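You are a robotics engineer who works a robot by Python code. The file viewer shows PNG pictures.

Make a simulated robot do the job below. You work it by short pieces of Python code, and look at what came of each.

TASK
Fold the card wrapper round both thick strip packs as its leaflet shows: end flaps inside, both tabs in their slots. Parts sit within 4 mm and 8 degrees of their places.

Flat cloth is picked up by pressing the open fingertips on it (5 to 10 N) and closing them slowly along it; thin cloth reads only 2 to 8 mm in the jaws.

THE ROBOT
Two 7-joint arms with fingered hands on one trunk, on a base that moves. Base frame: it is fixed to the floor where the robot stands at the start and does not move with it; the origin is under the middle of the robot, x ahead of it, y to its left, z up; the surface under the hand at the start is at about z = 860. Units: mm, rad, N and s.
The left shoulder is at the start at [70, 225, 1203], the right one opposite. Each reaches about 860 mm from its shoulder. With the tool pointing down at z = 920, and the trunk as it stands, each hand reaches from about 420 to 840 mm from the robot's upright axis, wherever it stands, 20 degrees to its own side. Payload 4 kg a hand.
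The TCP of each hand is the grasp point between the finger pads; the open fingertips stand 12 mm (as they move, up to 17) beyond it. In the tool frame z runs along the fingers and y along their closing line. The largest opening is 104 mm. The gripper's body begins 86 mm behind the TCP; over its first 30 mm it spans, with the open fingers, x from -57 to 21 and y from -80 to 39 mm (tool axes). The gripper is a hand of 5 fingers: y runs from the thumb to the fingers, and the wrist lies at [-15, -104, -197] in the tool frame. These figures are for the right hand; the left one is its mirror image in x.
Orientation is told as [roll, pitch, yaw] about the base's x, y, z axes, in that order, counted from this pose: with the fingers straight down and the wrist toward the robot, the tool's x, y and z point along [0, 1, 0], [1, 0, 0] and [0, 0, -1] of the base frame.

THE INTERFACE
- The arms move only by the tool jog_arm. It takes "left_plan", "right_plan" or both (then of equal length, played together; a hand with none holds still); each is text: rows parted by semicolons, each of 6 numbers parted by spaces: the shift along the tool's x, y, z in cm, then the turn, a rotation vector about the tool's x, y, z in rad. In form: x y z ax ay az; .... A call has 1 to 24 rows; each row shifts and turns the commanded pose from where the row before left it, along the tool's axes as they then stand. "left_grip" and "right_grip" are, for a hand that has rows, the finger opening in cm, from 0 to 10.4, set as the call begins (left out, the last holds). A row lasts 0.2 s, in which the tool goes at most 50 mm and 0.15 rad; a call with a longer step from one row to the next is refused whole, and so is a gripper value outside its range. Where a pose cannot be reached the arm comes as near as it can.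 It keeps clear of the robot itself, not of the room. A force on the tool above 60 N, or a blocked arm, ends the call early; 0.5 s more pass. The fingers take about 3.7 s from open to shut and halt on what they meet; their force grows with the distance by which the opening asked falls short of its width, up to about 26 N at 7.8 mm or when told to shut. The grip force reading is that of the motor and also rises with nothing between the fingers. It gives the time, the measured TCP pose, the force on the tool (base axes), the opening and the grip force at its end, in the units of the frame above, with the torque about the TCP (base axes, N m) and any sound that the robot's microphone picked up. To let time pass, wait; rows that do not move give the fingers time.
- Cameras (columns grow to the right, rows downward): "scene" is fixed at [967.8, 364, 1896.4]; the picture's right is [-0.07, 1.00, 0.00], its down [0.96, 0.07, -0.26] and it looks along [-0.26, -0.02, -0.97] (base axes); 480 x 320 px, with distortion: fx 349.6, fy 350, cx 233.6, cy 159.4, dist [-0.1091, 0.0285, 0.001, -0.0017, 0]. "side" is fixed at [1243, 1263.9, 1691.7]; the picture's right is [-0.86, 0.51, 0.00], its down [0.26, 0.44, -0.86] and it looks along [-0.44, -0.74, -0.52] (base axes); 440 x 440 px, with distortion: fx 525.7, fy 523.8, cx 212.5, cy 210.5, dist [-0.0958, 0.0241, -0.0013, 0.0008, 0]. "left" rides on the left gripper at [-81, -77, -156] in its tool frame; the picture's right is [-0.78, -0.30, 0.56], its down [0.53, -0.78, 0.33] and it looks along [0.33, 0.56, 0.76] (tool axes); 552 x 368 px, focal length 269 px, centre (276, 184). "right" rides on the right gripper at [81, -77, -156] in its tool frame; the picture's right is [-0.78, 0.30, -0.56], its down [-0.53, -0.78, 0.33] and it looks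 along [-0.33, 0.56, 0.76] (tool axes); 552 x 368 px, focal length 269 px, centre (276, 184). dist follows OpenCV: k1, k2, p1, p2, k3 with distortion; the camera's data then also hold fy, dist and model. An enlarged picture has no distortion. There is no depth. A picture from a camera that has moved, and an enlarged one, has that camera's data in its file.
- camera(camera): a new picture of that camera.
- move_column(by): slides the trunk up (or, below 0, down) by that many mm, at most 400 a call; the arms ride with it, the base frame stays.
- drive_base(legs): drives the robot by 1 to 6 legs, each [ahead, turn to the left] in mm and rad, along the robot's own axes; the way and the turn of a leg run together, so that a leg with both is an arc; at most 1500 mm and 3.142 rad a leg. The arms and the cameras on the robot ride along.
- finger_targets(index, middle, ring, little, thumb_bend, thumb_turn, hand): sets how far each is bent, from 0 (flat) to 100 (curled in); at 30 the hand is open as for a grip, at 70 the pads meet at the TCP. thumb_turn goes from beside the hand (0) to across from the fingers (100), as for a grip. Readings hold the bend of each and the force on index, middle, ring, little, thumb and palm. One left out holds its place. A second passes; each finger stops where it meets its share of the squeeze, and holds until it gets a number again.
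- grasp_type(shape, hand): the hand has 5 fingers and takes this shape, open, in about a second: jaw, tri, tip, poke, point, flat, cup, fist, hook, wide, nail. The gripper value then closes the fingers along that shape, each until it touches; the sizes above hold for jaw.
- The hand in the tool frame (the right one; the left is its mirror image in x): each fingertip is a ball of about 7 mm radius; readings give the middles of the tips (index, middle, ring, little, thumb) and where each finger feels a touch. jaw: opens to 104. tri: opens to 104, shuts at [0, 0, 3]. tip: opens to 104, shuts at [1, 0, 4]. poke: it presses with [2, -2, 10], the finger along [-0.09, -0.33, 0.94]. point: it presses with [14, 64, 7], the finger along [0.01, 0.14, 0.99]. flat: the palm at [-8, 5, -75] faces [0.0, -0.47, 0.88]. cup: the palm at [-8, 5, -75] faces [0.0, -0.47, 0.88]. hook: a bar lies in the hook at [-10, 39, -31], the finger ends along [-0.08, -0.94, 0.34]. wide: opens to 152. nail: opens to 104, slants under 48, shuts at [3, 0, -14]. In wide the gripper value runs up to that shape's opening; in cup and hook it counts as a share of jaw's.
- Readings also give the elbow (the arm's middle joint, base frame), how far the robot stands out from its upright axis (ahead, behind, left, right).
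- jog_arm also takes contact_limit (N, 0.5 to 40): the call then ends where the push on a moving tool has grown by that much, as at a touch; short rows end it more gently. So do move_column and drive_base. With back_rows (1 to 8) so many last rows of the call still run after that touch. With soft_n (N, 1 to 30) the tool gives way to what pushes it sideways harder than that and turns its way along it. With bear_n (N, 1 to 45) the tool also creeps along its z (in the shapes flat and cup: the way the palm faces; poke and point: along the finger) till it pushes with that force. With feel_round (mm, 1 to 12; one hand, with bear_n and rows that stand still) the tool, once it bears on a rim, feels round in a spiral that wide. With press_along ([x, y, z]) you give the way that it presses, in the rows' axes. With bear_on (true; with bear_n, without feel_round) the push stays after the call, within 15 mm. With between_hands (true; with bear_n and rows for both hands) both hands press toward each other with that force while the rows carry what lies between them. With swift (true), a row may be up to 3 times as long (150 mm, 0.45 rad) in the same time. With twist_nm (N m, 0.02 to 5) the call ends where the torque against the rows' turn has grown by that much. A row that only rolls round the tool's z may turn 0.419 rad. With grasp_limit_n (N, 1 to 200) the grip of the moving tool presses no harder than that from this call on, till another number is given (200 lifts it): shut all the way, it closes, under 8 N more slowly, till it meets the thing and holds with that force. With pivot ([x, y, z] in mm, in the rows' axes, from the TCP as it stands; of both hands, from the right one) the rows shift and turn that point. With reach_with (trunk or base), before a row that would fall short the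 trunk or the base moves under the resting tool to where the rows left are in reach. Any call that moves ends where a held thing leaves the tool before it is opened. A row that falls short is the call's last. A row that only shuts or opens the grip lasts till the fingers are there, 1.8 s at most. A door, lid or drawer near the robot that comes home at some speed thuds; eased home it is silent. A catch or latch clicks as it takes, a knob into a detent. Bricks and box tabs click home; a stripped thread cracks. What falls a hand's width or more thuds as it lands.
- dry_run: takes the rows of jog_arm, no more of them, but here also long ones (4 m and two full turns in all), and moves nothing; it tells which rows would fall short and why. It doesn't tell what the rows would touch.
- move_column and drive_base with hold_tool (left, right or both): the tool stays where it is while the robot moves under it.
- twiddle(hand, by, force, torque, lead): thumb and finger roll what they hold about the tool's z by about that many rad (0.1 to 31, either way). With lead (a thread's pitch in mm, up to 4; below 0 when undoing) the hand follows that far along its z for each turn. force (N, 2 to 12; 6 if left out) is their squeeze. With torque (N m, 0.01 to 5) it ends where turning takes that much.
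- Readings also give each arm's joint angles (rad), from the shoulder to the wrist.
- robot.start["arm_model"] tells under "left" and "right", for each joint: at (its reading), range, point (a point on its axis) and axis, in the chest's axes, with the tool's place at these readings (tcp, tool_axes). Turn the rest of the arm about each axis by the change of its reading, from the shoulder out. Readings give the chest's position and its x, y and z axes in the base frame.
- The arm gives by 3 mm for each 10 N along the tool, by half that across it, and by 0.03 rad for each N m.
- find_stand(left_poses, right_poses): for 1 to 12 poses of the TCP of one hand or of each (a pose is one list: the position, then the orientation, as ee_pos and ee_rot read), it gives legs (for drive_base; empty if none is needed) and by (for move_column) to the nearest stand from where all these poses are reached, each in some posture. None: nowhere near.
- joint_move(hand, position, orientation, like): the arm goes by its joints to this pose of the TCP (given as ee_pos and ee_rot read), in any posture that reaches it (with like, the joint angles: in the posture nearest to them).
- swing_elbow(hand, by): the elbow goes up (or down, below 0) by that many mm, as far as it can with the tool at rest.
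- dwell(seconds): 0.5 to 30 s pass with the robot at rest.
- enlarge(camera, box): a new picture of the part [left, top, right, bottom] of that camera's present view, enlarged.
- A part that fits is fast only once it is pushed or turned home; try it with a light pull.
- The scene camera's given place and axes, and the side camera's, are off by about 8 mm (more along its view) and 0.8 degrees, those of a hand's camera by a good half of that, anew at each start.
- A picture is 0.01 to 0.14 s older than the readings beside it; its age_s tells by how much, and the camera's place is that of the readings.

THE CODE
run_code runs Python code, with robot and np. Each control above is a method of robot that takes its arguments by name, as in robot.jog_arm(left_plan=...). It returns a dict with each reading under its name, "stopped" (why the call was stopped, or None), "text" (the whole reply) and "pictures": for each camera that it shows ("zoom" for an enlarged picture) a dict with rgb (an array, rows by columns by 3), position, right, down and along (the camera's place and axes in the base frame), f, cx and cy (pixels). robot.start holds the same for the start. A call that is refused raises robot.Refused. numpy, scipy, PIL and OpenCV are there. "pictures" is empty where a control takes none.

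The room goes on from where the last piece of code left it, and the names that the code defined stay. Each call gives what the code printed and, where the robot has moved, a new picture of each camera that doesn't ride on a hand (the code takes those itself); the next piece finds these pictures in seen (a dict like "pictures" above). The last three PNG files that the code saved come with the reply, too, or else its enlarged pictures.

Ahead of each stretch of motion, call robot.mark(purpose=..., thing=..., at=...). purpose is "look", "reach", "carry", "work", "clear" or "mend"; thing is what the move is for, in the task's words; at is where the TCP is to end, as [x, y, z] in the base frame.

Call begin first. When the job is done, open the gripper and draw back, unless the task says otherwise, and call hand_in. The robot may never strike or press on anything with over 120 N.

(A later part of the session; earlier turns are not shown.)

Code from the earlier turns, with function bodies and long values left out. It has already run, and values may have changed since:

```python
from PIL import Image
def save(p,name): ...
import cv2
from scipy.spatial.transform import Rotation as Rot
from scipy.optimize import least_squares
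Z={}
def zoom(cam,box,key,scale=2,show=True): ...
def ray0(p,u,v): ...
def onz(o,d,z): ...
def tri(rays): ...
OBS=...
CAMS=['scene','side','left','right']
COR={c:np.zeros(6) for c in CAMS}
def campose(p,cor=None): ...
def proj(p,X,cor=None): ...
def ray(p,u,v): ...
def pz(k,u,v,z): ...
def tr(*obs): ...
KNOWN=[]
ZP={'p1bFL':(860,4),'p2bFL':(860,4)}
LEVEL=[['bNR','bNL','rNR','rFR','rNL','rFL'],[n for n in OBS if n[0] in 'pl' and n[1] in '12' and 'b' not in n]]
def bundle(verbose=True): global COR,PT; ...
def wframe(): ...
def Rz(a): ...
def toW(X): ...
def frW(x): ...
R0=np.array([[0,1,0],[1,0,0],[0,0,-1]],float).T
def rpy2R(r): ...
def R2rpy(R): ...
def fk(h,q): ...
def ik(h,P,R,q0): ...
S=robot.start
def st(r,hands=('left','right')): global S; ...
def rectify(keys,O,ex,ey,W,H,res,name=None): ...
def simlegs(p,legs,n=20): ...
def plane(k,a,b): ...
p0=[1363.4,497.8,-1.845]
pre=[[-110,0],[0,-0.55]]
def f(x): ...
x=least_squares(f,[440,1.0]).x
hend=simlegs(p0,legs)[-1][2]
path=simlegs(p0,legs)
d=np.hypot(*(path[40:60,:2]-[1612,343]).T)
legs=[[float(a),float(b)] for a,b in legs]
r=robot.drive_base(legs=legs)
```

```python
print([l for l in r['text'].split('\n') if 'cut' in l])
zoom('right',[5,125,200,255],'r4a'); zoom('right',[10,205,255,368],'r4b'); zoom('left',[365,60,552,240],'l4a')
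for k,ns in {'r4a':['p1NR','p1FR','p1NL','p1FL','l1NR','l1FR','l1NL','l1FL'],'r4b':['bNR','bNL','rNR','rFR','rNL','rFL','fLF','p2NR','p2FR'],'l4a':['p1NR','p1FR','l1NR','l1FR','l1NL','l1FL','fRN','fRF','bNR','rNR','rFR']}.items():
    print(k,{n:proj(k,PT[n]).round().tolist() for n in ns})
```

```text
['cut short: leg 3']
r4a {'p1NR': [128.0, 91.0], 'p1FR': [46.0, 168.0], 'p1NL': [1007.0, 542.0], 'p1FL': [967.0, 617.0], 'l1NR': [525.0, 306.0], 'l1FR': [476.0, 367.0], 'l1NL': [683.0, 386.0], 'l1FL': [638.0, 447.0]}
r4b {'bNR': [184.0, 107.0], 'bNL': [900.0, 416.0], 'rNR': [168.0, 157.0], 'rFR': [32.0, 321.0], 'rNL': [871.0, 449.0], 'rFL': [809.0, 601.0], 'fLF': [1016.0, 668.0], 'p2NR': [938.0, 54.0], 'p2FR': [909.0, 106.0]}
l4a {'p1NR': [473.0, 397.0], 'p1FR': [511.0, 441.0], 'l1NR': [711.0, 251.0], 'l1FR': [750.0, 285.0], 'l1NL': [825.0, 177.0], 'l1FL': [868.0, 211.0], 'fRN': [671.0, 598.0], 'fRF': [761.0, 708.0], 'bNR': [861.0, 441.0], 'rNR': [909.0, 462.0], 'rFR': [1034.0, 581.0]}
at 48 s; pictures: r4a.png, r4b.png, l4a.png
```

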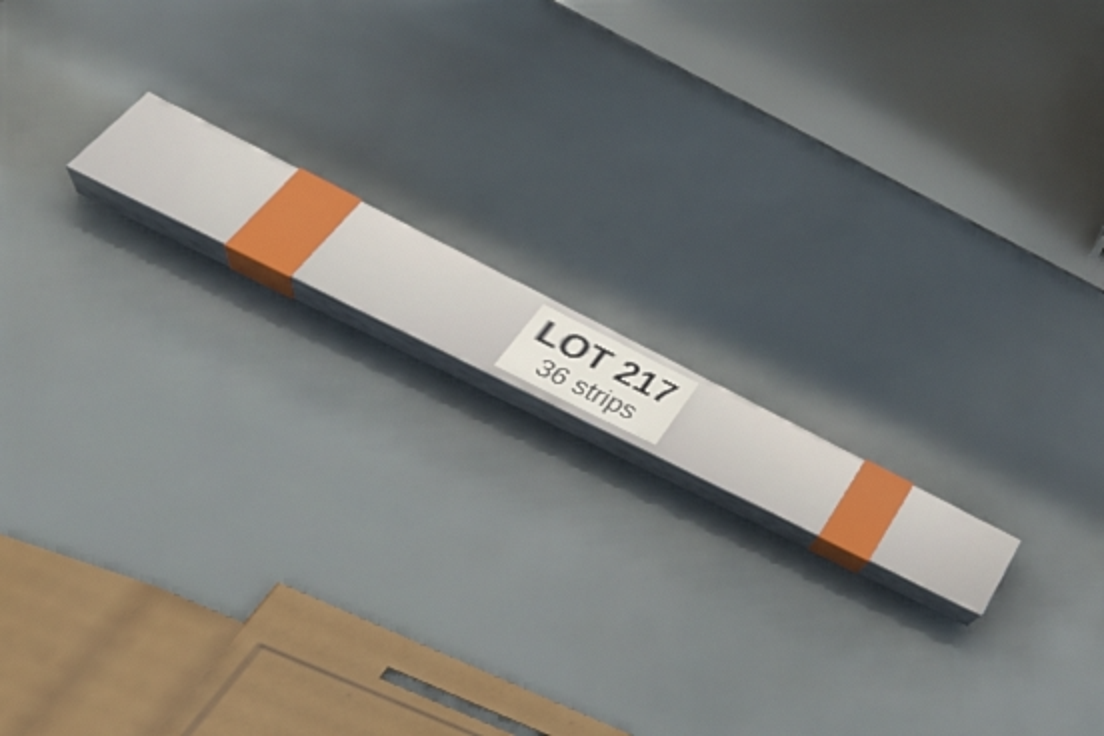

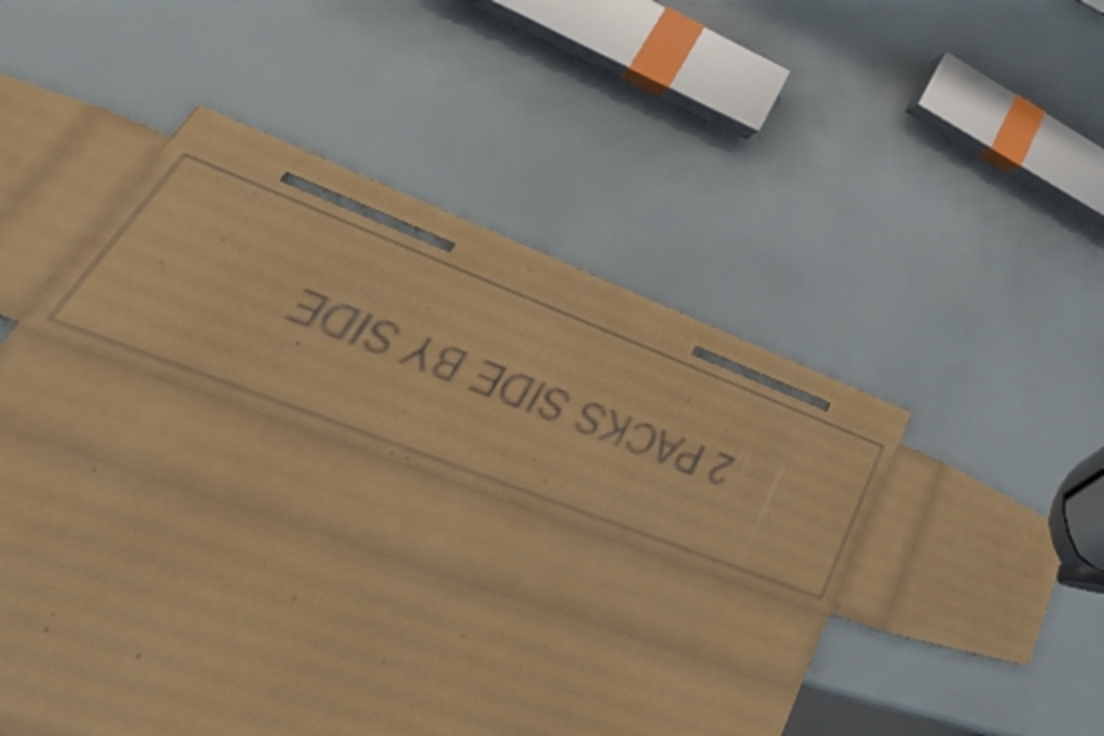

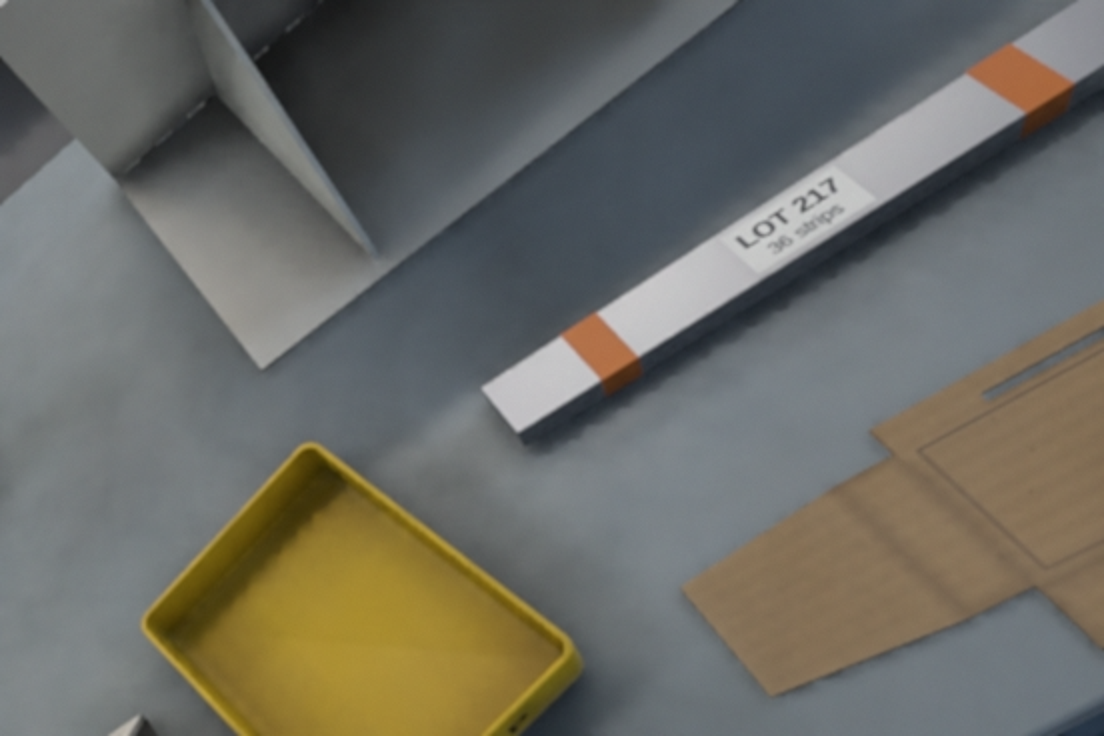

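```python
def add(k,d):
    for n,(u,v) in d.items(): OBS.setdefault(n,[]).append((k,u,v))
add('r4a',{'p1NR':(149,91),'p1FR':(67,166),'p1NL':(1021,541),'p1FL':(982,615),'l1NR':(543,305),'l1FR':(495,365),'l1NL':(699,384),'l1FL':(655,445)})
add('r4b',{'bNR':(199,106),'bNL':(911,411),'rNR':(185,155),'rFR':(49,318),'rNL':(883,445),'rFL':(822,597),'fLF':(1027,662),'p2NR':(947,53),'p2FR':(918,103)})
add('l4a',{'p1NR':(482,389),'p1FR':(520,432),'l1FR':(760,276),'l1FL':(877,201),'fRN':(684,588),'fRF':(774,696),'bNR':(871,430),'rNR':(919,451),'rFR':(1046,568)})
def viewid(p): return (p['cam'],)+tuple(np.round(p['position'],1))
VN={}
def campose(p,cor=None,vn=None):
    c=(cor or COR)[p['cam']]+(VN if vn is None else vn).get(viewid(p),0)
    if '_R' not in p:
        R=np.array([p['right'],p['down'],p['along']],float).T
        U,_,Vt=np.linalg.svd(R); p['_R']=U@Vt
    R=p['_R']
    return np.array(p['position'],float)+R@c[:3], R@Rot.from_rotvec(c[3:]).as_matrix()
def proj(p,X,cor=None,vn=None):
    if isinstance(p,str): p=Z[p]
    o,R=campose(p,cor,vn); q=(np.asarray(X,float)-o)@R; s=p.get('scale',1)
    return np.stack([(q[...,0]/q[...,2]*p['f']+p['cx'])*s,(q[...,1]/q[...,2]*p['f']+p['cy'])*s],-1)
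def bundle(verbose=True):
    global COR,PT,VN
    names=[n for n in OBS]; idx={n:i for i,n in enumerate(names)}
    byk={}
    for n in names:
        for k,u,v in OBS[n]: byk.setdefault(k,[]).append((idx[n],u,v))
    byk={k:(np.array([a[0] for a in v]),np.array([a[1:] for a in v],float)) for k,v in byk.items()}
    vids=sorted({viewid(Z[k]) for k in byk if Z[k]['cam'] in('left','right')}); nv=len(vids); o=24+6*nv
    x0=np.concatenate([np.concatenate([COR[c] for c in CAMS]),np.zeros(6*nv)]+[tr(*OBS[n])[0] for n in names])
    def res(x):
        cor={c:x[6*i:6*i+6] for i,c in enumerate(CAMS)}; vn={c:x[24+6*i:30+6*i] for i,c in enumerate(vids)}; out=[]
        P=x[o:].reshape(-1,3)
        for c in CAMS:
            k=1 if c in('scene','side') else .55
            out+=list(cor[c][:3]/(np.array([5,5,8])*k))+list(cor[c][3:]/(np.radians(.5)*k))
        for c in vids: out+=list(vn[c]/[.5,.5,.5,.0012,.0012,.0012])
        for k,(ii,uv) in byk.items(): out+=list(((proj(k,P[ii],cor,vn)-uv)/Z[k].get('sig',1.5)).ravel())
        for n in ZP: out.append((P[idx[n],2]-ZP[n][0])/ZP[n][1])
        for g in LEVEL:
            z=np.array([P[idx[n],2] for n in g]); out+=list((z-z.mean())/.3)
        for k,u,v,X,sg in KNOWN: out+=list((proj(k,X,cor,{})-[u,v])/sg)
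        return np.array(out)
    sc=np.concatenate([[1,1,1,.002,.002,.002]*(4+nv),np.ones(3*len(names))])
    s=least_squares(res,x0,x_scale=sc)
    COR={c:s.x[6*i:6*i+6] for i,c in enumerate(CAMS)}; VN={c:s.x[24+6*i:30+6*i] for i,c in enumerate(vids)}
    PT={n:s.x[o+3*i:o+3+3*i] for i,n in enumerate(names)}
    for c in CAMS: print(c,COR[c][:3],np.round(np.degrees(COR[c][3:]),2).tolist())
    for c in vids: print(c[0],VN[c][:3],np.round(np.degrees(VN[c][3:]),2).tolist())
    if verbose:
        for n in names: print(n,PT[n],[round(float(np.linalg.norm(proj(k,PT[n])-[u,v])),1) for k,u,v in OBS[n]])
bundle(); WC,WY=wframe(); print(WC,np.degrees(WY))
def tips(h,s=None):
    s=s or S; return np.array(s[h+'_ee_pos'])+np.array(s[h+'_fingertips'])@rpy2R(s[h+'_ee_rot']).T
def overlay(k,balls=(),lines=(),name=None):
    p=Z[k]; im=cv2.resize(p['rgb'].astype(np.uint8),None,fx=p['scale'],fy=p['scale'],interpolation=cv2.INTER_CUBIC); o,_=campose(p)
    L=list(lines)
    for b in balls:
        d=b-o; d/=np.linalg.norm(d); a=np.cross(d,[.3,.5,.1]); a/=np.linalg.norm(a); c=np.cross(d,a); t=np.linspace(0,2*np.pi,40)[:,None]
        L.append(b+7*(a*np.cos(t)+c*np.sin(t)))
    for l in L: cv2.polylines(im,[np.clip((proj(k,np.array(l))-.5)*16,-1e6,1e6).astype(np.int32)],False,(0,255,0),1,cv2.LINE_AA,4)
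    Image.fromarray(im).save(name or k+'.png')
overlay('t1',tips('right',robot.start)); overlay('t2',tips('right',robot.start)); overlay('t3',tips('left',robot.start))
```

```text
scene [-5.4 -1.1  6.6] [-0.06, 0.22, 0.22]
side [ 3.3 -3.8 -5. ] [-0.18, 0.07, -0.33]
left [-1.7  0.1  0.6] [-0.11, -0.2, 0.15]
right [-5.  -0.6 -6.8] [0.28, -0.2, 0.1]
left [ 0.2 -0.   0.1] [-0.03, 0.01, -0.01]
left [-0.3  0.  -0.1] [0.03, -0.03, 0.02]
right [-0.1 -0.2 -0.3] [0.06, -0.04, 0.01]
right [-0.1  0.2  0.2] [-0.04, 0.03, -0.0]
bNR [730.1  69.2 860.8] [1.0, 0.5, 1.4, 1.0, 1.2, 0.8]
bNL [749.8 362.9 860.6] [1.0, 1.7, 1.4, 1.4, 1.4]
rNR [747.   74.4 861.1] [0.3, 0.8, 0.4, 1.3, 0.5, 0.5]
rFR [805.9  70.3 860.9] [1.8, 0.4, 1.4, 1.0, 1.6, 1.1]
rNL [765.9 355.1 861. ] [0.5, 0.6, 0.3, 0.7, 0.9]
rFL [825.  351.6 860.9] [0.6, 0.3, 0.8, 1.0, 0.8]
fRN [743.1 -24.7 861.1] [1.4, 0.7, 0.9, 1.5]
fRF [796.9 -28.3 860.6] [1.1, 0.5, 0.5, 0.9]
fLN [775.2 454.2 860.3] [0.8, 0.5, 1.4]
fLF [828.8 450.6 860.5] [0.9, 0.5, 0.7, 0.7]
lidR [932.   58.8 860.3] [0.8, 0.6, 0.1]
lidL [951.3 345.9 860.3] [0.9, 0.1, 1.6, 0.8]
p1NR [619.5 -29.4 877. ] [0.6, 1.2, 1.3, 0.5, 0.8]
p1FR [649.4 -30.8 877.2] [0.4, 0.3, 1.0, 1.1, 0.2]
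p1NL [636.5 251.  876.9] [0.3, 1.4, 0.4, 1.7, 1.0]
p1FL [666.  249.2 877.1] [0.9, 0.7, 1.3, 1.6, 1.0]
p1bFL [665.9 249.  858.6] [0.1, 0.1]
l1NR [629.7  85.3 877.2] [0.9, 1.3, 0.7, 0.7, 0.8]
l1FR [653.5  84.1 877.3] [0.6, 1.0, 1.4, 0.5, 1.2, 1.6]
l1NL [632.4 135.7 877.2] [0.6, 1.4, 1.3, 1.1, 0.1]
l1FL [656.5 134.2 877.2] [0.2, 0.7, 0.3, 1.1, 0.1, 1.1]
p2NR [596.9 315.3 877.1] [0.5, 0.2, 0.6]
p2FR [626.1 311.6 877.1] [0.2, 0.5, 0.7, 1.7]
p2NL [629.6 594.2 877. ] [0.8, 0.8, 0.3]
p2FL [658.9 590.6 876.9] [1.3, 0.9, 2.3]
p2bFL [659.4 591.3 859.8] [0.2, 0.2]
l2NR [612.8 429.3 877.2] [0.4, 0.5, 0.5]
l2FR [636.5 426.4 877.3] [0.4, 0.6, 0.6]
l2NL [618.7 479.1 877.4] [0.9, 1.0, 1.4]
l2FL [643.  476.4 877.4] [1.0, 0.6, 1.1]
st2 [530.2 351.9 862.4] [0.1, 0.1]
[785.9 212.8 861. ] -3.861465379561603
at 48 s; pictures: t1.png, t2.png, t3.png
```

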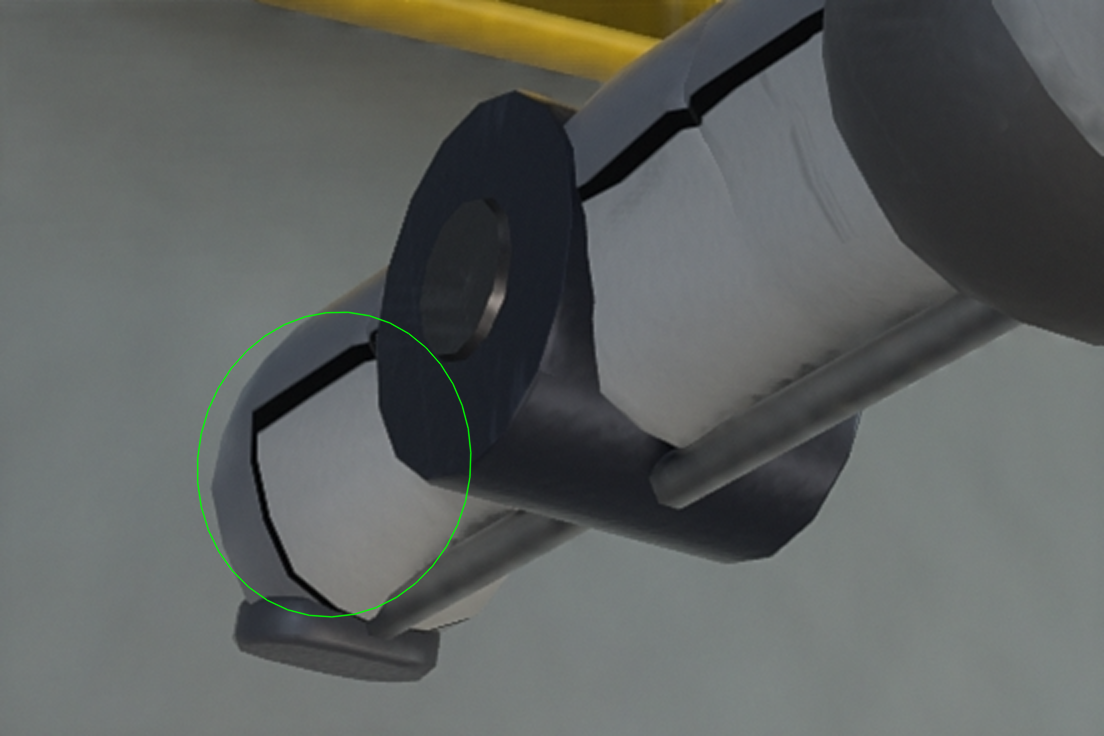

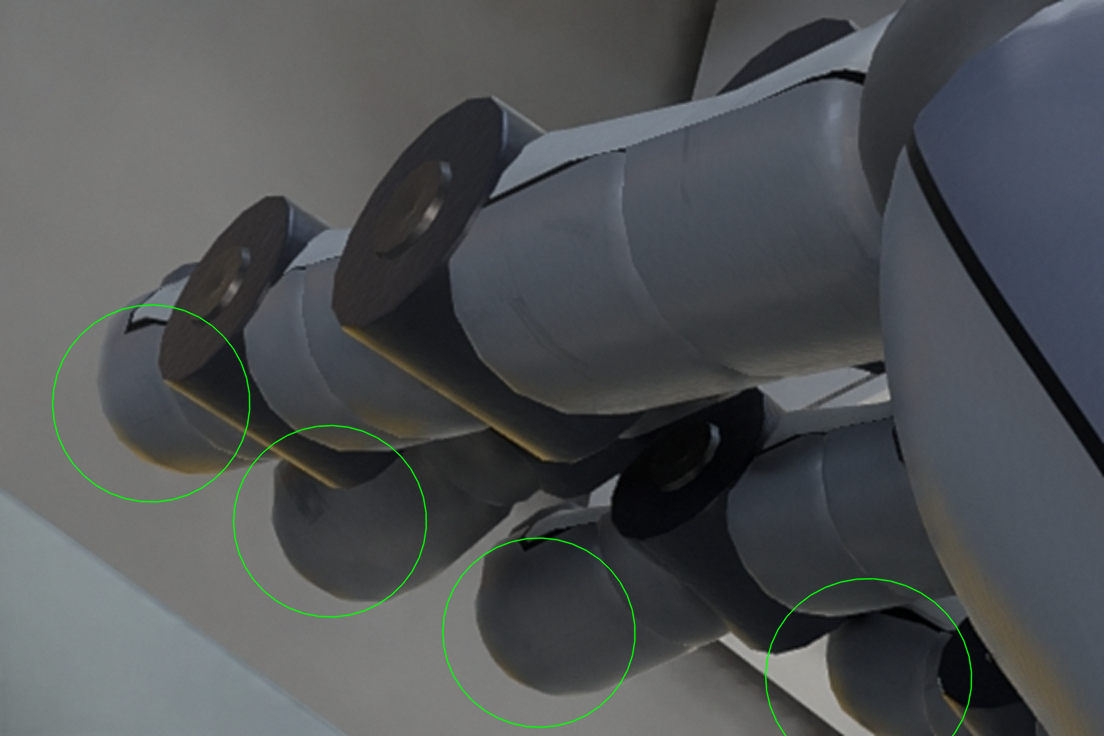

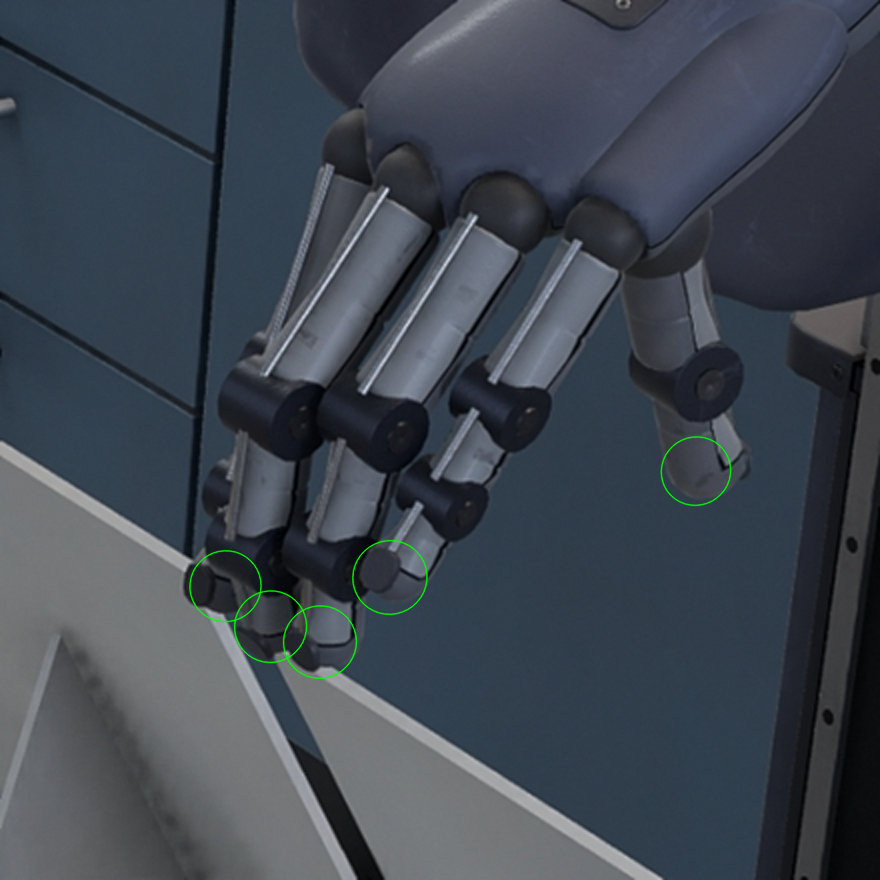

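```python
T0=tips('right',robot.start)
KNOWN[:]=[('t2',192,380,T0[0],9),('t2',366,507,T0[1],9),('t2',568,603,T0[2],9),('t1',350,470,T0[4],14)]
bundle(False); WC,WY=wframe(); print(WC,np.degrees(WY))
from scipy.interpolate import PchipInterpolator, CubicSpline
from scipy.spatial.transform import Slerp
def meas(h): return np.array(S[h+'_ee_pos'],float),rpy2R(S[h+'_ee_rot'])
CMD={h:meas(h) for h in ['left','right']}
def sync(*hs):
    for h in hs or ['left','right']: CMD[h]=meas(h)
def ori(yaw=0,pitch=0,roll=0,base=None):
    # degrees; relative to the standard pose facing the wrapper. pitch>0: fingers tip toward the robot (wrist goes forward)
    b=np.pi+(WY if base is None else base)
    return Rz(b+np.radians(yaw))@Rot.from_euler('xy',np.radians([roll,pitch])).as_matrix()@R0
def path(h,wps,n,ease=True,start=None,ts=None):
    s0=start or CMD[h]
    P=np.array([s0[0]]+[w[0] for w in wps],float); Rs=[s0[1]]
    for w in wps: Rs.append(Rs[-1] if w[1] is None else w[1])
    Rs=Rot.from_matrix(np.array(Rs))
    if ts is None:
        d=np.maximum(np.linalg.norm(np.diff(P,axis=0),axis=1),300*(Rs[:-1].inv()*Rs[1:]).magnitude())+1e-6
        s=np.concatenate([[0],np.cumsum(d)])
    else: s=np.array([0]+list(ts),float)
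    s/=s[-1]
    t=np.arange(1,n+1)/n
    if ease: t=0.45*t+0.55*(1-np.cos(np.pi*t))/2
    t=np.clip(t,0,1)
    return list(zip(PchipInterpolator(s,P)(t),Slerp(s,Rs)(t).as_matrix()))
def rows(h,poses):
    p,R=CMD[h]; out=[]
    for q,Q in poses:
        out.append(' '.join('%.4f'%x for x in R.T@(q-p)/10)+' '+' '.join('%.5f'%x for x in Rot.from_matrix(R.T@Q).as_rotvec())); p,R=q,Q
    return '; '.join(out)
def dry(left=None,right=None):
    kw={h+'_plan':rows(h,P) for h,P in(('left',left),('right',right)) if P}
    print(robot.dry_run(**kw)['text'])
def st(r,hands=('left','right')):
    global S
    S=r
    print('t',r.get('t'),'stopped:',r['stopped'])
    for h in hands:
        print(' ',h,'W',toW(r[h+'_ee_pos']),'pos',r[h+'_ee_pos'],'rot',r[h+'_ee_rot'],'F',r[h+'_wrist_force'],'T',r[h+'_ft_torque'],'w',r[h+'_grip_width'],'gf',r[h+'_grasp_force'],'ff',r[h+'_finger forces'])
    for k in r:
        if k not in robot.start and k not in('pictures','stops so far'): print('   ',k,r[k])
def jog(left=None,right=None,lg=None,rg=None,**kw):
    hs=[]
    for h,P in(('left',left),('right',right)):
        if P: kw[h+'_plan']=rows(h,P); hs.append(h)
    if lg is not None: kw['left_grip']=lg/10
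    if rg is not None: kw['right_grip']=rg/10
    r=robot.jog_arm(**kw); st(r,hs)
    for h,P in(('left',left),('right',right)):
        if P: CMD[h]=meas(h) if (r['stopped'] or 'bear_n' in kw or 'soft_n' in kw) else (np.array(P[-1][0]),P[-1][1])
    return r
def still(h,n): return [CMD[h]]*n
def packpose(i):
    c=np.mean([PT['p%d%s'%(i,s)] for s in['NR','FR','NL','FL']],0); e=PT['p%dNL'%i]+PT['p%dFL'%i]-PT['p%dNR'%i]-PT['p%dFR'%i]
    return c,np.arctan2(-e[0],e[1]),np.linalg.norm(e)/2
c1,y1,L1=packpose(1); c2,y2,L2=packpose(2); print(c1,np.degrees(y1),L1,c2,np.degrees(y2),L2)
PL=path('left',[([720,10,1160],ori(base=y1)),([c1[0],c1[1]+2,945],None)],16)
PR=path('right',[([680,400,1150],ori(base=y2)),([c2[0],c2[1]-2,945],None)],16)
dry(PL,PR)
```

```text
scene [-6.  -0.8 11.1] [-0.07, 0.23, 0.21]
side [ 3.2 -1.8 -0.8] [-0.19, 0.07, -0.34]
left [0.1 0.4 3.3] [-0.13, -0.19, 0.15]
right [-7.   0.3 -3.8] [0.28, -0.23, 0.09]
left [0.3 0.  0.1] [-0.03, 0.01, -0.01]
left [-0.2  0.  -0.1] [0.03, -0.03, 0.02]
right [ 0.  -0.3 -0.3] [0.07, -0.03, 0.01]
right [-0.   0.2  0.2] [-0.04, 0.04, -0.0]
[785.7 212.7 858.5] -3.850925194701132
[642.9 110.  874.6] -3.416951176237938 280.10861944370237 [627.8 452.3 874.6] -6.684727379108866 280.2802274045212
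every row is in reach
left fingertips at the last pose, as now bent (base frame): [[585.0, 122.0, 943.0], [583.0, 105.0, 942.0], [581.0, 88.0, 946.0], [583.0, 73.0, 965.0], [701.0, 109.0, 943.0]]
right fingertips at the last pose, as now bent (base frame): [[571.0, 451.0, 943.0], [572.0, 468.0, 942.0], [574.0, 485.0, 946.0], [577.0, 500.0, 965.0], [688.0, 443.0, 944.0]]
at 48 s; pictures: scene, side
```

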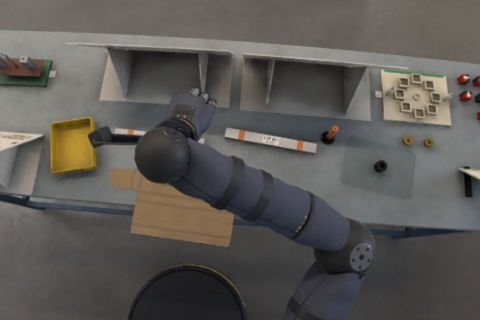

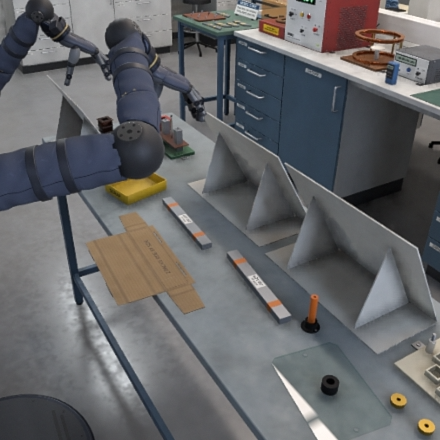

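```python
robot.mark(purpose='reach',thing='both thick strip packs',at=[643,112,876])
r=jog(PL,PR,lg=54,rg=54)
for h in ['left','right']: print(S[h+'_fingertips'],S[h+'_joint angles'],S[h+'_elbow'],S[h+'_bend'])
zoom('left',[0,0,552,368],'l5'); zoom('right',[0,0,552,368],'r5')
for k in ['l5','r5']:
    print(k,{n:proj(k,PT[n]).round().tolist() for n in PT if 0<proj(k,PT[n])[0]<1104 and 0<proj(k,PT[n])[1]<736})
```

```text
t 51.7 stopped: None
  left W [-135.9 -109.5   87.9] pos [642.7, 112.6, 946.4] rot [-0.004, -0.004, 3.079] F [0.9, 0.1, 0.0] T [0.04, 0.02, 0.02] w 52.5 gf 0.0 ff [0.0, 0.1, 0.0, 0.0, 0.1, 0.0]
  right W [-172.3  226.6   87.1] pos [629.0, 450.4, 945.6] rot [0.002, 0.0, 3.028] F [-0.5, -0.7, -0.2] T [0.0, -0.02, 0.02] w 53.2 gf 0.1 ff [0.0, 0.1, 0.1, 0.0, 0.0, 0.0]
    left joints allow a turn about the tool's z of [1.745, -1.745]
    right joints allow a turn about the tool's z of [1.571, -0.349]
[[-5.5, 34.3, 3.5], [10.5, 33.8, 4.2], [26.8, 35.6, 0.2], [42.4, 37.1, -11.3], [0.5, -33.8, 2.5]] [0.915, 0.431, -0.988, 1.463, 0.469, -1.292, 0.859] [950.6, -139.0, 1099.6] [50.0, 49.0, 49.0, 49.0, 50.0, 100.0]
[[5.6, 34.2, 4.5], [-10.8, 34.0, 3.6], [-26.9, 34.7, -0.8], [-41.7, 36.9, -11.6], [0.1, -34.6, 3.0]] [1.21, 0.606, -1.4, 1.276, -2.321, 0.977, -2.279] [1002.2, 601.4, 1186.4] [49.0, 49.0, 49.0, 49.0, 50.0, 100.0]
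l5 {'p1NR': [418.0, 589.0], 'p1FR': [428.0, 646.0], 'p1NL': [934.0, 291.0], 'p1FL': [993.0, 350.0], 'p1bFL': [989.0, 368.0], 'l1NR': [586.0, 499.0], 'l1FR': [604.0, 547.0], 'l1NL': [677.0, 446.0], 'l1FL': [701.0, 496.0], 'p2NR': [1019.0, 117.0], 'p2FR': [1078.0, 164.0], 'st2': [973.0, 12.0]}
r5 {'p2NR': [213.0, 298.0], 'p2FR': [159.0, 354.0], 'p2NL': [703.0, 587.0], 'p2FL': [695.0, 642.0], 'p2bFL': [673.0, 642.0], 'l2NR': [456.0, 446.0], 'l2FR': [434.0, 493.0], 'l2NL': [541.0, 497.0], 'l2FL': [525.0, 545.0], 'st2': [358.0, 245.0]}
at 52 s; pictures: scene, side, l5.png, r5.png
```

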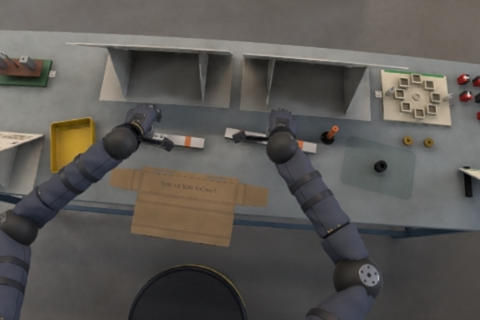

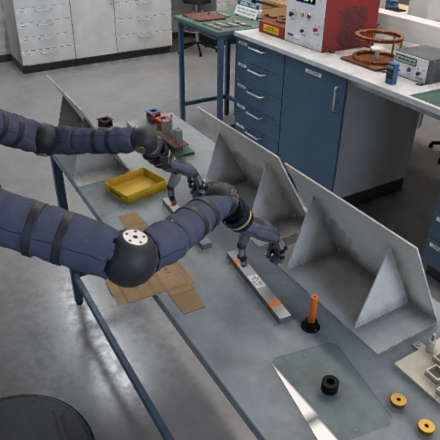

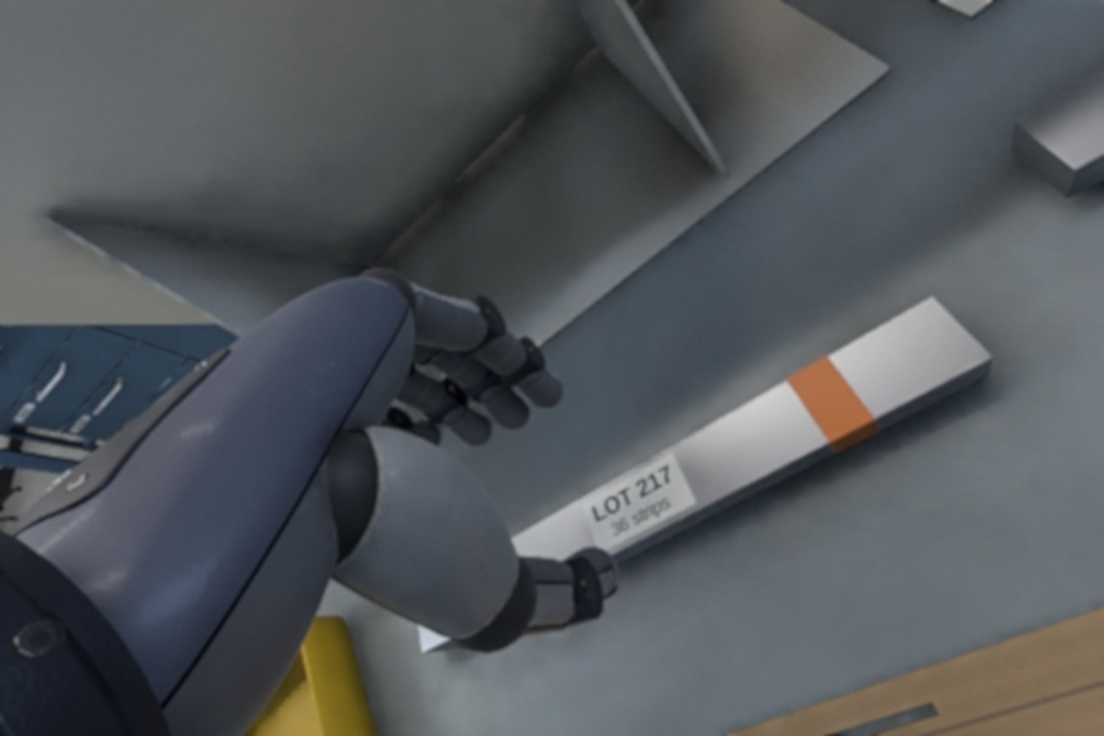

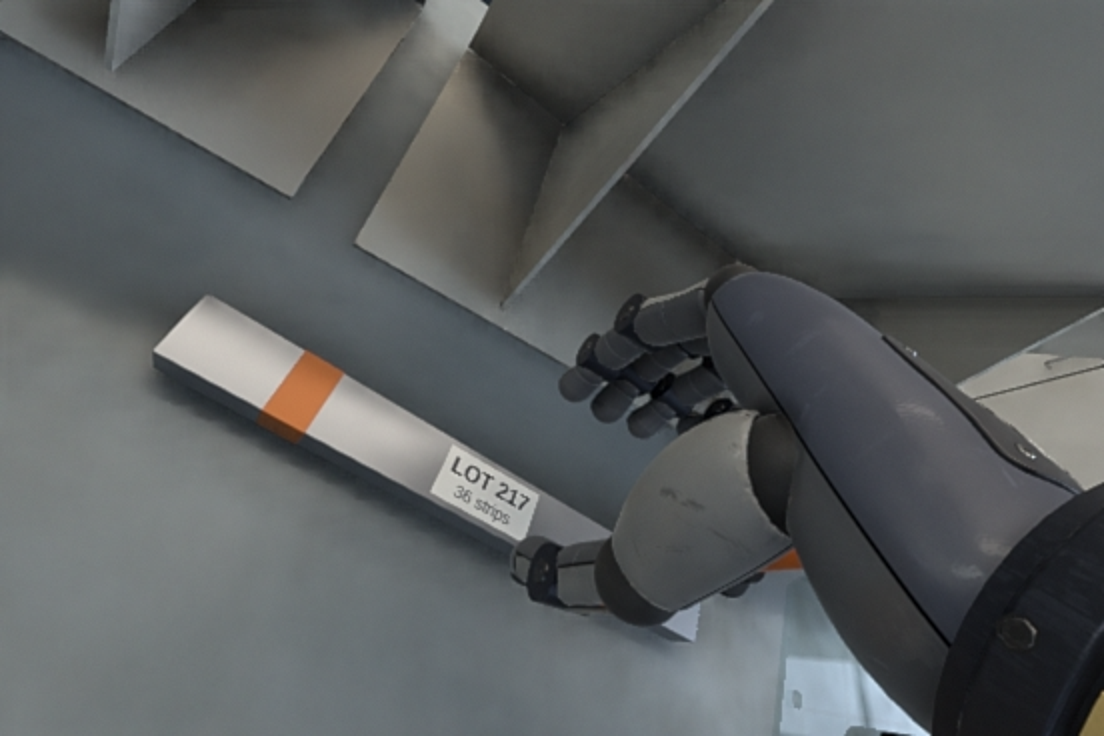

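```python
add('l5',{'p1FR':(422,652),'p1NL':(932,296),'p1FL':(993,357),'p1bFL':(988,376),'l1NL':(674,452),'l1FL':(697,502),'p2NR':(1016,123),'p2FR':(1074,170),'st2':(971,17)})
add('r5',{'p2NR':(207,294),'p2FR':(153,350),'p2FL':(693,641),'l2NR':(453,445),'l2FR':(430,491),'l2NL':(539,495),'st2':(355,243)})
Z['l5']['sig']=1;Z['r5']['sig']=1
bundle(False); WC,WY=wframe(); print(WC,np.degrees(WY))
c1,y1,L1=packpose(1); c2,y2,L2=packpose(2); print(c1,np.degrees(y1),L1,c2,np.degrees(y2),L2,PT['p1bFL'],PT['p2bFL'])
zoom('left',[220,155,312,216],'t4'); overlay('t4',tips('left')); zoom('right',[265,160,357,221],'t5'); overlay('t5',tips('right'))
```

```text
scene [-6.5 -1.2 14.5] [-0.06, 0.18, 0.22]
side [ 2.7 -3.3  5.7] [-0.19, 0.06, -0.31]
left [ 0.6 -1.   4.3] [-0.09, -0.15, 0.14]
right [-7.   0.4 -3.3] [0.31, -0.22, 0.12]
left [ 0.3  0.1 -0. ] [-0.04, 0.01, -0.01]
left [ 0.1 -0.5  0.1] [0.05, 0.02, -0.04]
left [-0.3  0.3 -0. ] [-0.03, -0.04, 0.06]
right [ 0.1 -0.5 -0.2] [0.08, -0.01, 0.02]
right [ 0.2  0.2 -0.1] [-0.02, 0.02, -0.02]
right [-0.3  0.1  0.2] [-0.03, 0.0, 0.01]
[785.2 211.9 860.4] -3.8604698915865803
[643.1 109.7 876.3] -3.45126528519306 279.0420183958587 [628.1 450.2 876.2] -6.710581339697176 279.0591856964819 [666.3 247.8 857.9] [659.5 587.8 859. ]
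at 52 s; pictures: t4.png, t5.png
```

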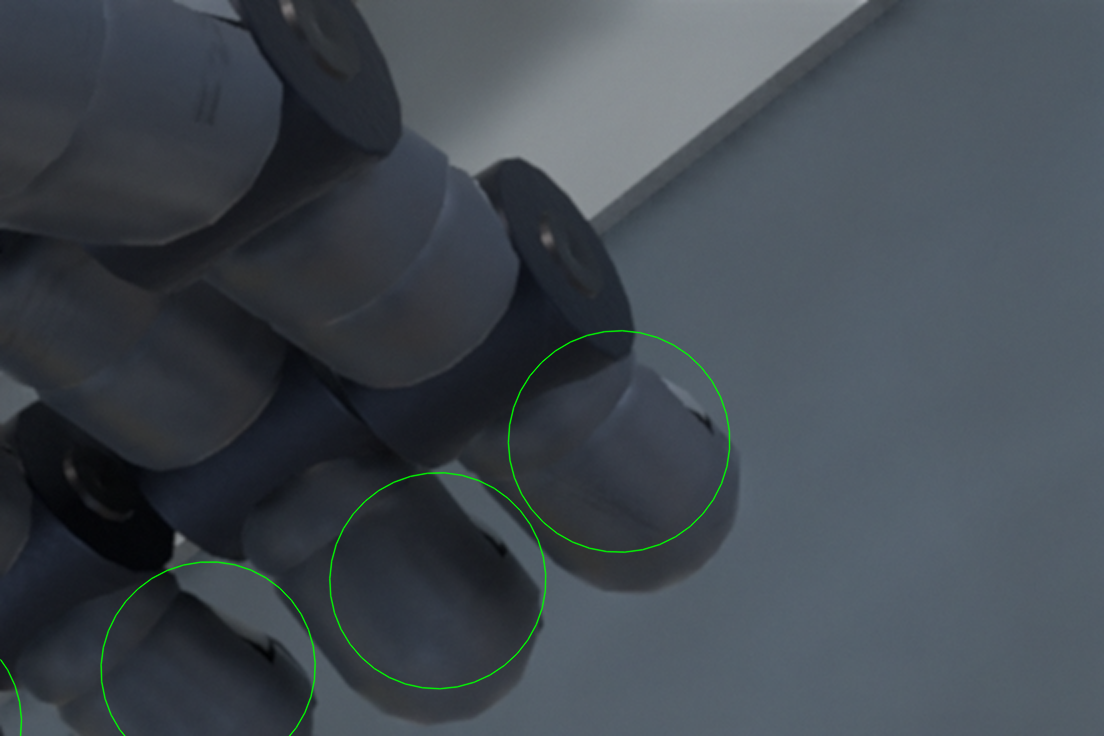

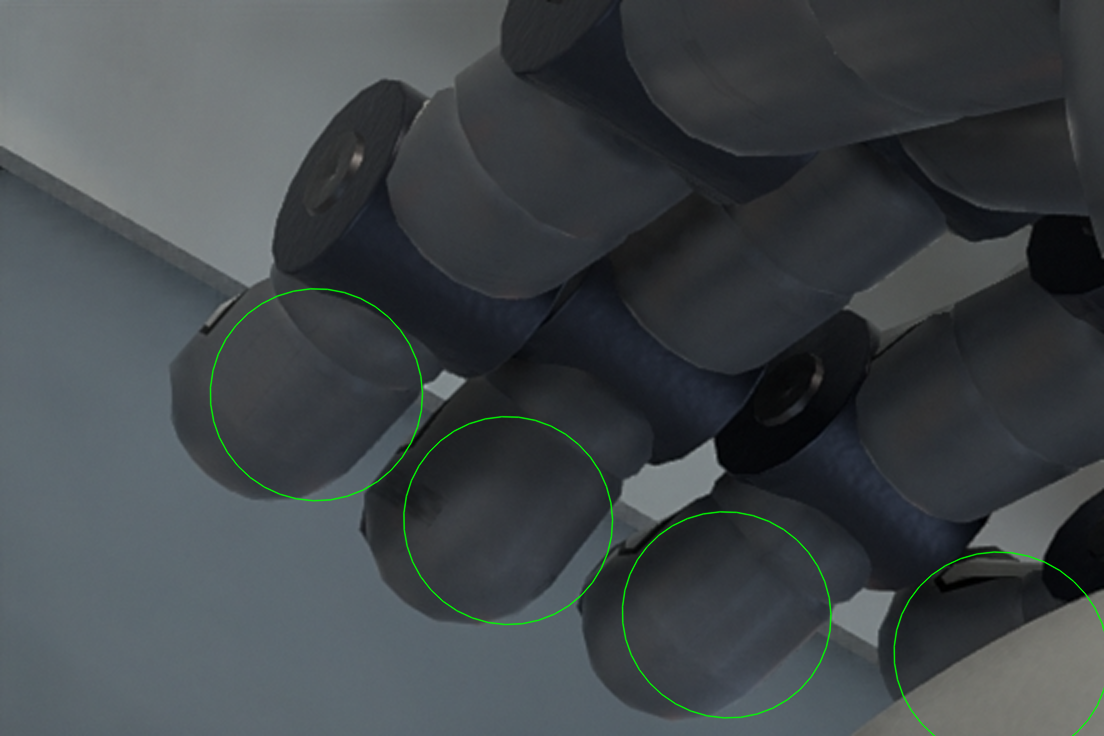

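```python
def camnom(h):
    Rs=[];Ps=[]
    for k,s in [({'left':'lAll','right':'rAll'}[h],robot.start),({'left':'l5','right':'r5'}[h],S)]:
        campose(Z[k]); Rt=rpy2R(s[h+'_ee_rot']); Rs.append(Rt.T@Z[k]['_R']); Ps.append(Rt.T@(Z[k]['position']-s[h+'_ee_pos']))
    print(h,Ps)
    return Rot.from_matrix(np.array(Rs)).mean().as_matrix()
CN={h:camnom(h) for h in ['left','right']}; CP={'left':np.array([-81.,-77,-156]),'right':np.array([81.,-77,-156])}
def toolof(k):
    p=Z[k]; campose(p); h=p['cam']; R=p['_R']@CN[h].T; return p['position']-R@CP[h],R
def ctips(k,s):
    p,R=toolof(k); return p+np.array(s[Z[k]['cam']+'_fingertips'])@R.T
T0=ctips('t2',robot.start); T4=ctips('t4',S); T5=ctips('t5',S)
KNOWN[:]=[('t2',192,380,T0[0],15),('t2',366,507,T0[1],15),('t2',568,603,T0[2],15),('t1',350,470,T0[4],20),
 ('t5',272,398,T5[0],15),('t5',466,523,T5[1],15),('t5',681,618,T5[2],15),('t4',637,489,T4[0],15),('t4',438,620,T4[1],15),('t4',214,712,T4[2],15)]
bundle(False); WC,WY=wframe(); print(WC,np.degrees(WY))
print([(proj(k,X,None,{})-[u,v]).round().tolist() for k,u,v,X,s in KNOWN])
c1,y1,L1=packpose(1); c2,y2,L2=packpose(2); print(c1,np.degrees(y1),L1,c2,np.degrees(y2),L2,PT['p1bFL'],PT['p2bFL'])
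GL=np.array([c1[0],c1[1]+1.5,872.5]); GR=np.array([c2[0],c2[1]-1.5,872.5])
r=jog(path('left',[(GL+[0,0,8],ori(base=y1))],5),path('right',[(GR+[0,0,8],ori(base=y2))],5))
r=jog(path('left',[(GL,None)],2),path('right',[(GR,None)],2),contact_limit=5)
zoom('left',[200,120,552,355],'l6'); zoom('right',[0,120,352,355],'r6')
```

```text
left [array([ -82.4,  -77.5, -156.3]), array([ -79.7,  -78.3, -155.2])]
right [array([  80.2,  -78.3, -156.4]), array([  82.9,  -78.8, -154.5])]
scene [-6.6 -1.  13.4] [-0.06, 0.19, 0.33]
side [ 0.8 -3.9  4.8] [-0.2, 0.14, -0.23]
left [ 0.2 -1.3  3.8] [-0.03, -0.16, 0.23]
right [-6.7  1.1 -4.1] [0.31, -0.18, 0.25]
left [ 0.2  0.2 -0.1] [-0.04, 0.01, -0.01]
left [ 0.1 -0.3  0.1] [0.05, 0.04, -0.03]
left [-0.4  0.4 -0. ] [-0.03, -0.06, 0.06]
right [-0.1 -0.7 -0.1] [0.08, -0.02, 0.02]
right [ 0.2  0.  -0.1] [-0.0, 0.02, -0.01]
right [-0.3 -0.   0.2] [-0.01, -0.0, 0.02]
[785.4 211.6 861. ] -3.9725896015928575
[[-12.0, 9.0], [-5.0, 2.0], [5.0, 18.0], [19.0, 13.0], [-1.0, 3.0], [-3.0, 2.0], [1.0, 1.0], [-9.0, -9.0], [9.0, -2.0], [5.0, -8.0]]
[643.  109.6 876.8] -3.5643540148363426 279.1988881998136 [628.7 450.4 876.7] -6.8241354542136845 279.2228488318003 [666.4 247.7 858.5] [660.3 587.9 859.5]
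t 53.2 stopped: None
  left W [-136.1 -109.5   19.5] pos [642.0, 111.8, 880.5] rot [-0.004, -0.006, 3.079] F [0.2, 0.8, 0.1] T [0.0, 0.0, 0.0] w 52.5 gf 0.2 ff [0.1, 0.0, 0.0, 0.1, 0.0, 0.0]
  right W [-172.1  226.3   20.9] pos [629.4, 449.3, 881.9] rot [0.002, 0.0, 3.026] F [-0.5, -0.2, 0.0] T [-0.02, -0.03, 0.03] w 53.2 gf 0.0 ff [0.1, 0.1, 0.0, 0.1, 0.1, 0.0]
    left joints allow a turn about the tool's z of [1.571, -1.571]
    right joints allow a turn about the tool's z of [1.396, -0.349]
t 53.9 stopped: None
  left W [-137.4 -109.6   11.7] pos [640.7, 111.8, 872.7] rot [-0.004, -0.004, 3.079] F [-0.6, -0.8, 0.6] T [-0.01, 0.01, -0.02] w 52.5 gf 0.1 ff [0.0, 0.1, 0.0, 0.0, 0.0, 0.0]
  right W [-172.   226.8   13. ] pos [629.5, 449.8, 874.0] rot [0.002, 0.0, 3.026] F [-0.6, -0.3, 0.2] T [0.01, 0.04, -0.01] w 53.2 gf 0.0 ff [0.0, 0.1, 0.0, 0.0, 0.0, 0.0]
    left joints allow a turn about the tool's z of [1.571, -1.571]
    right joints allow a turn about the tool's z of [1.396, -0.349]
at 54 s; pictures: scene, side, l6.png, r6.png
```

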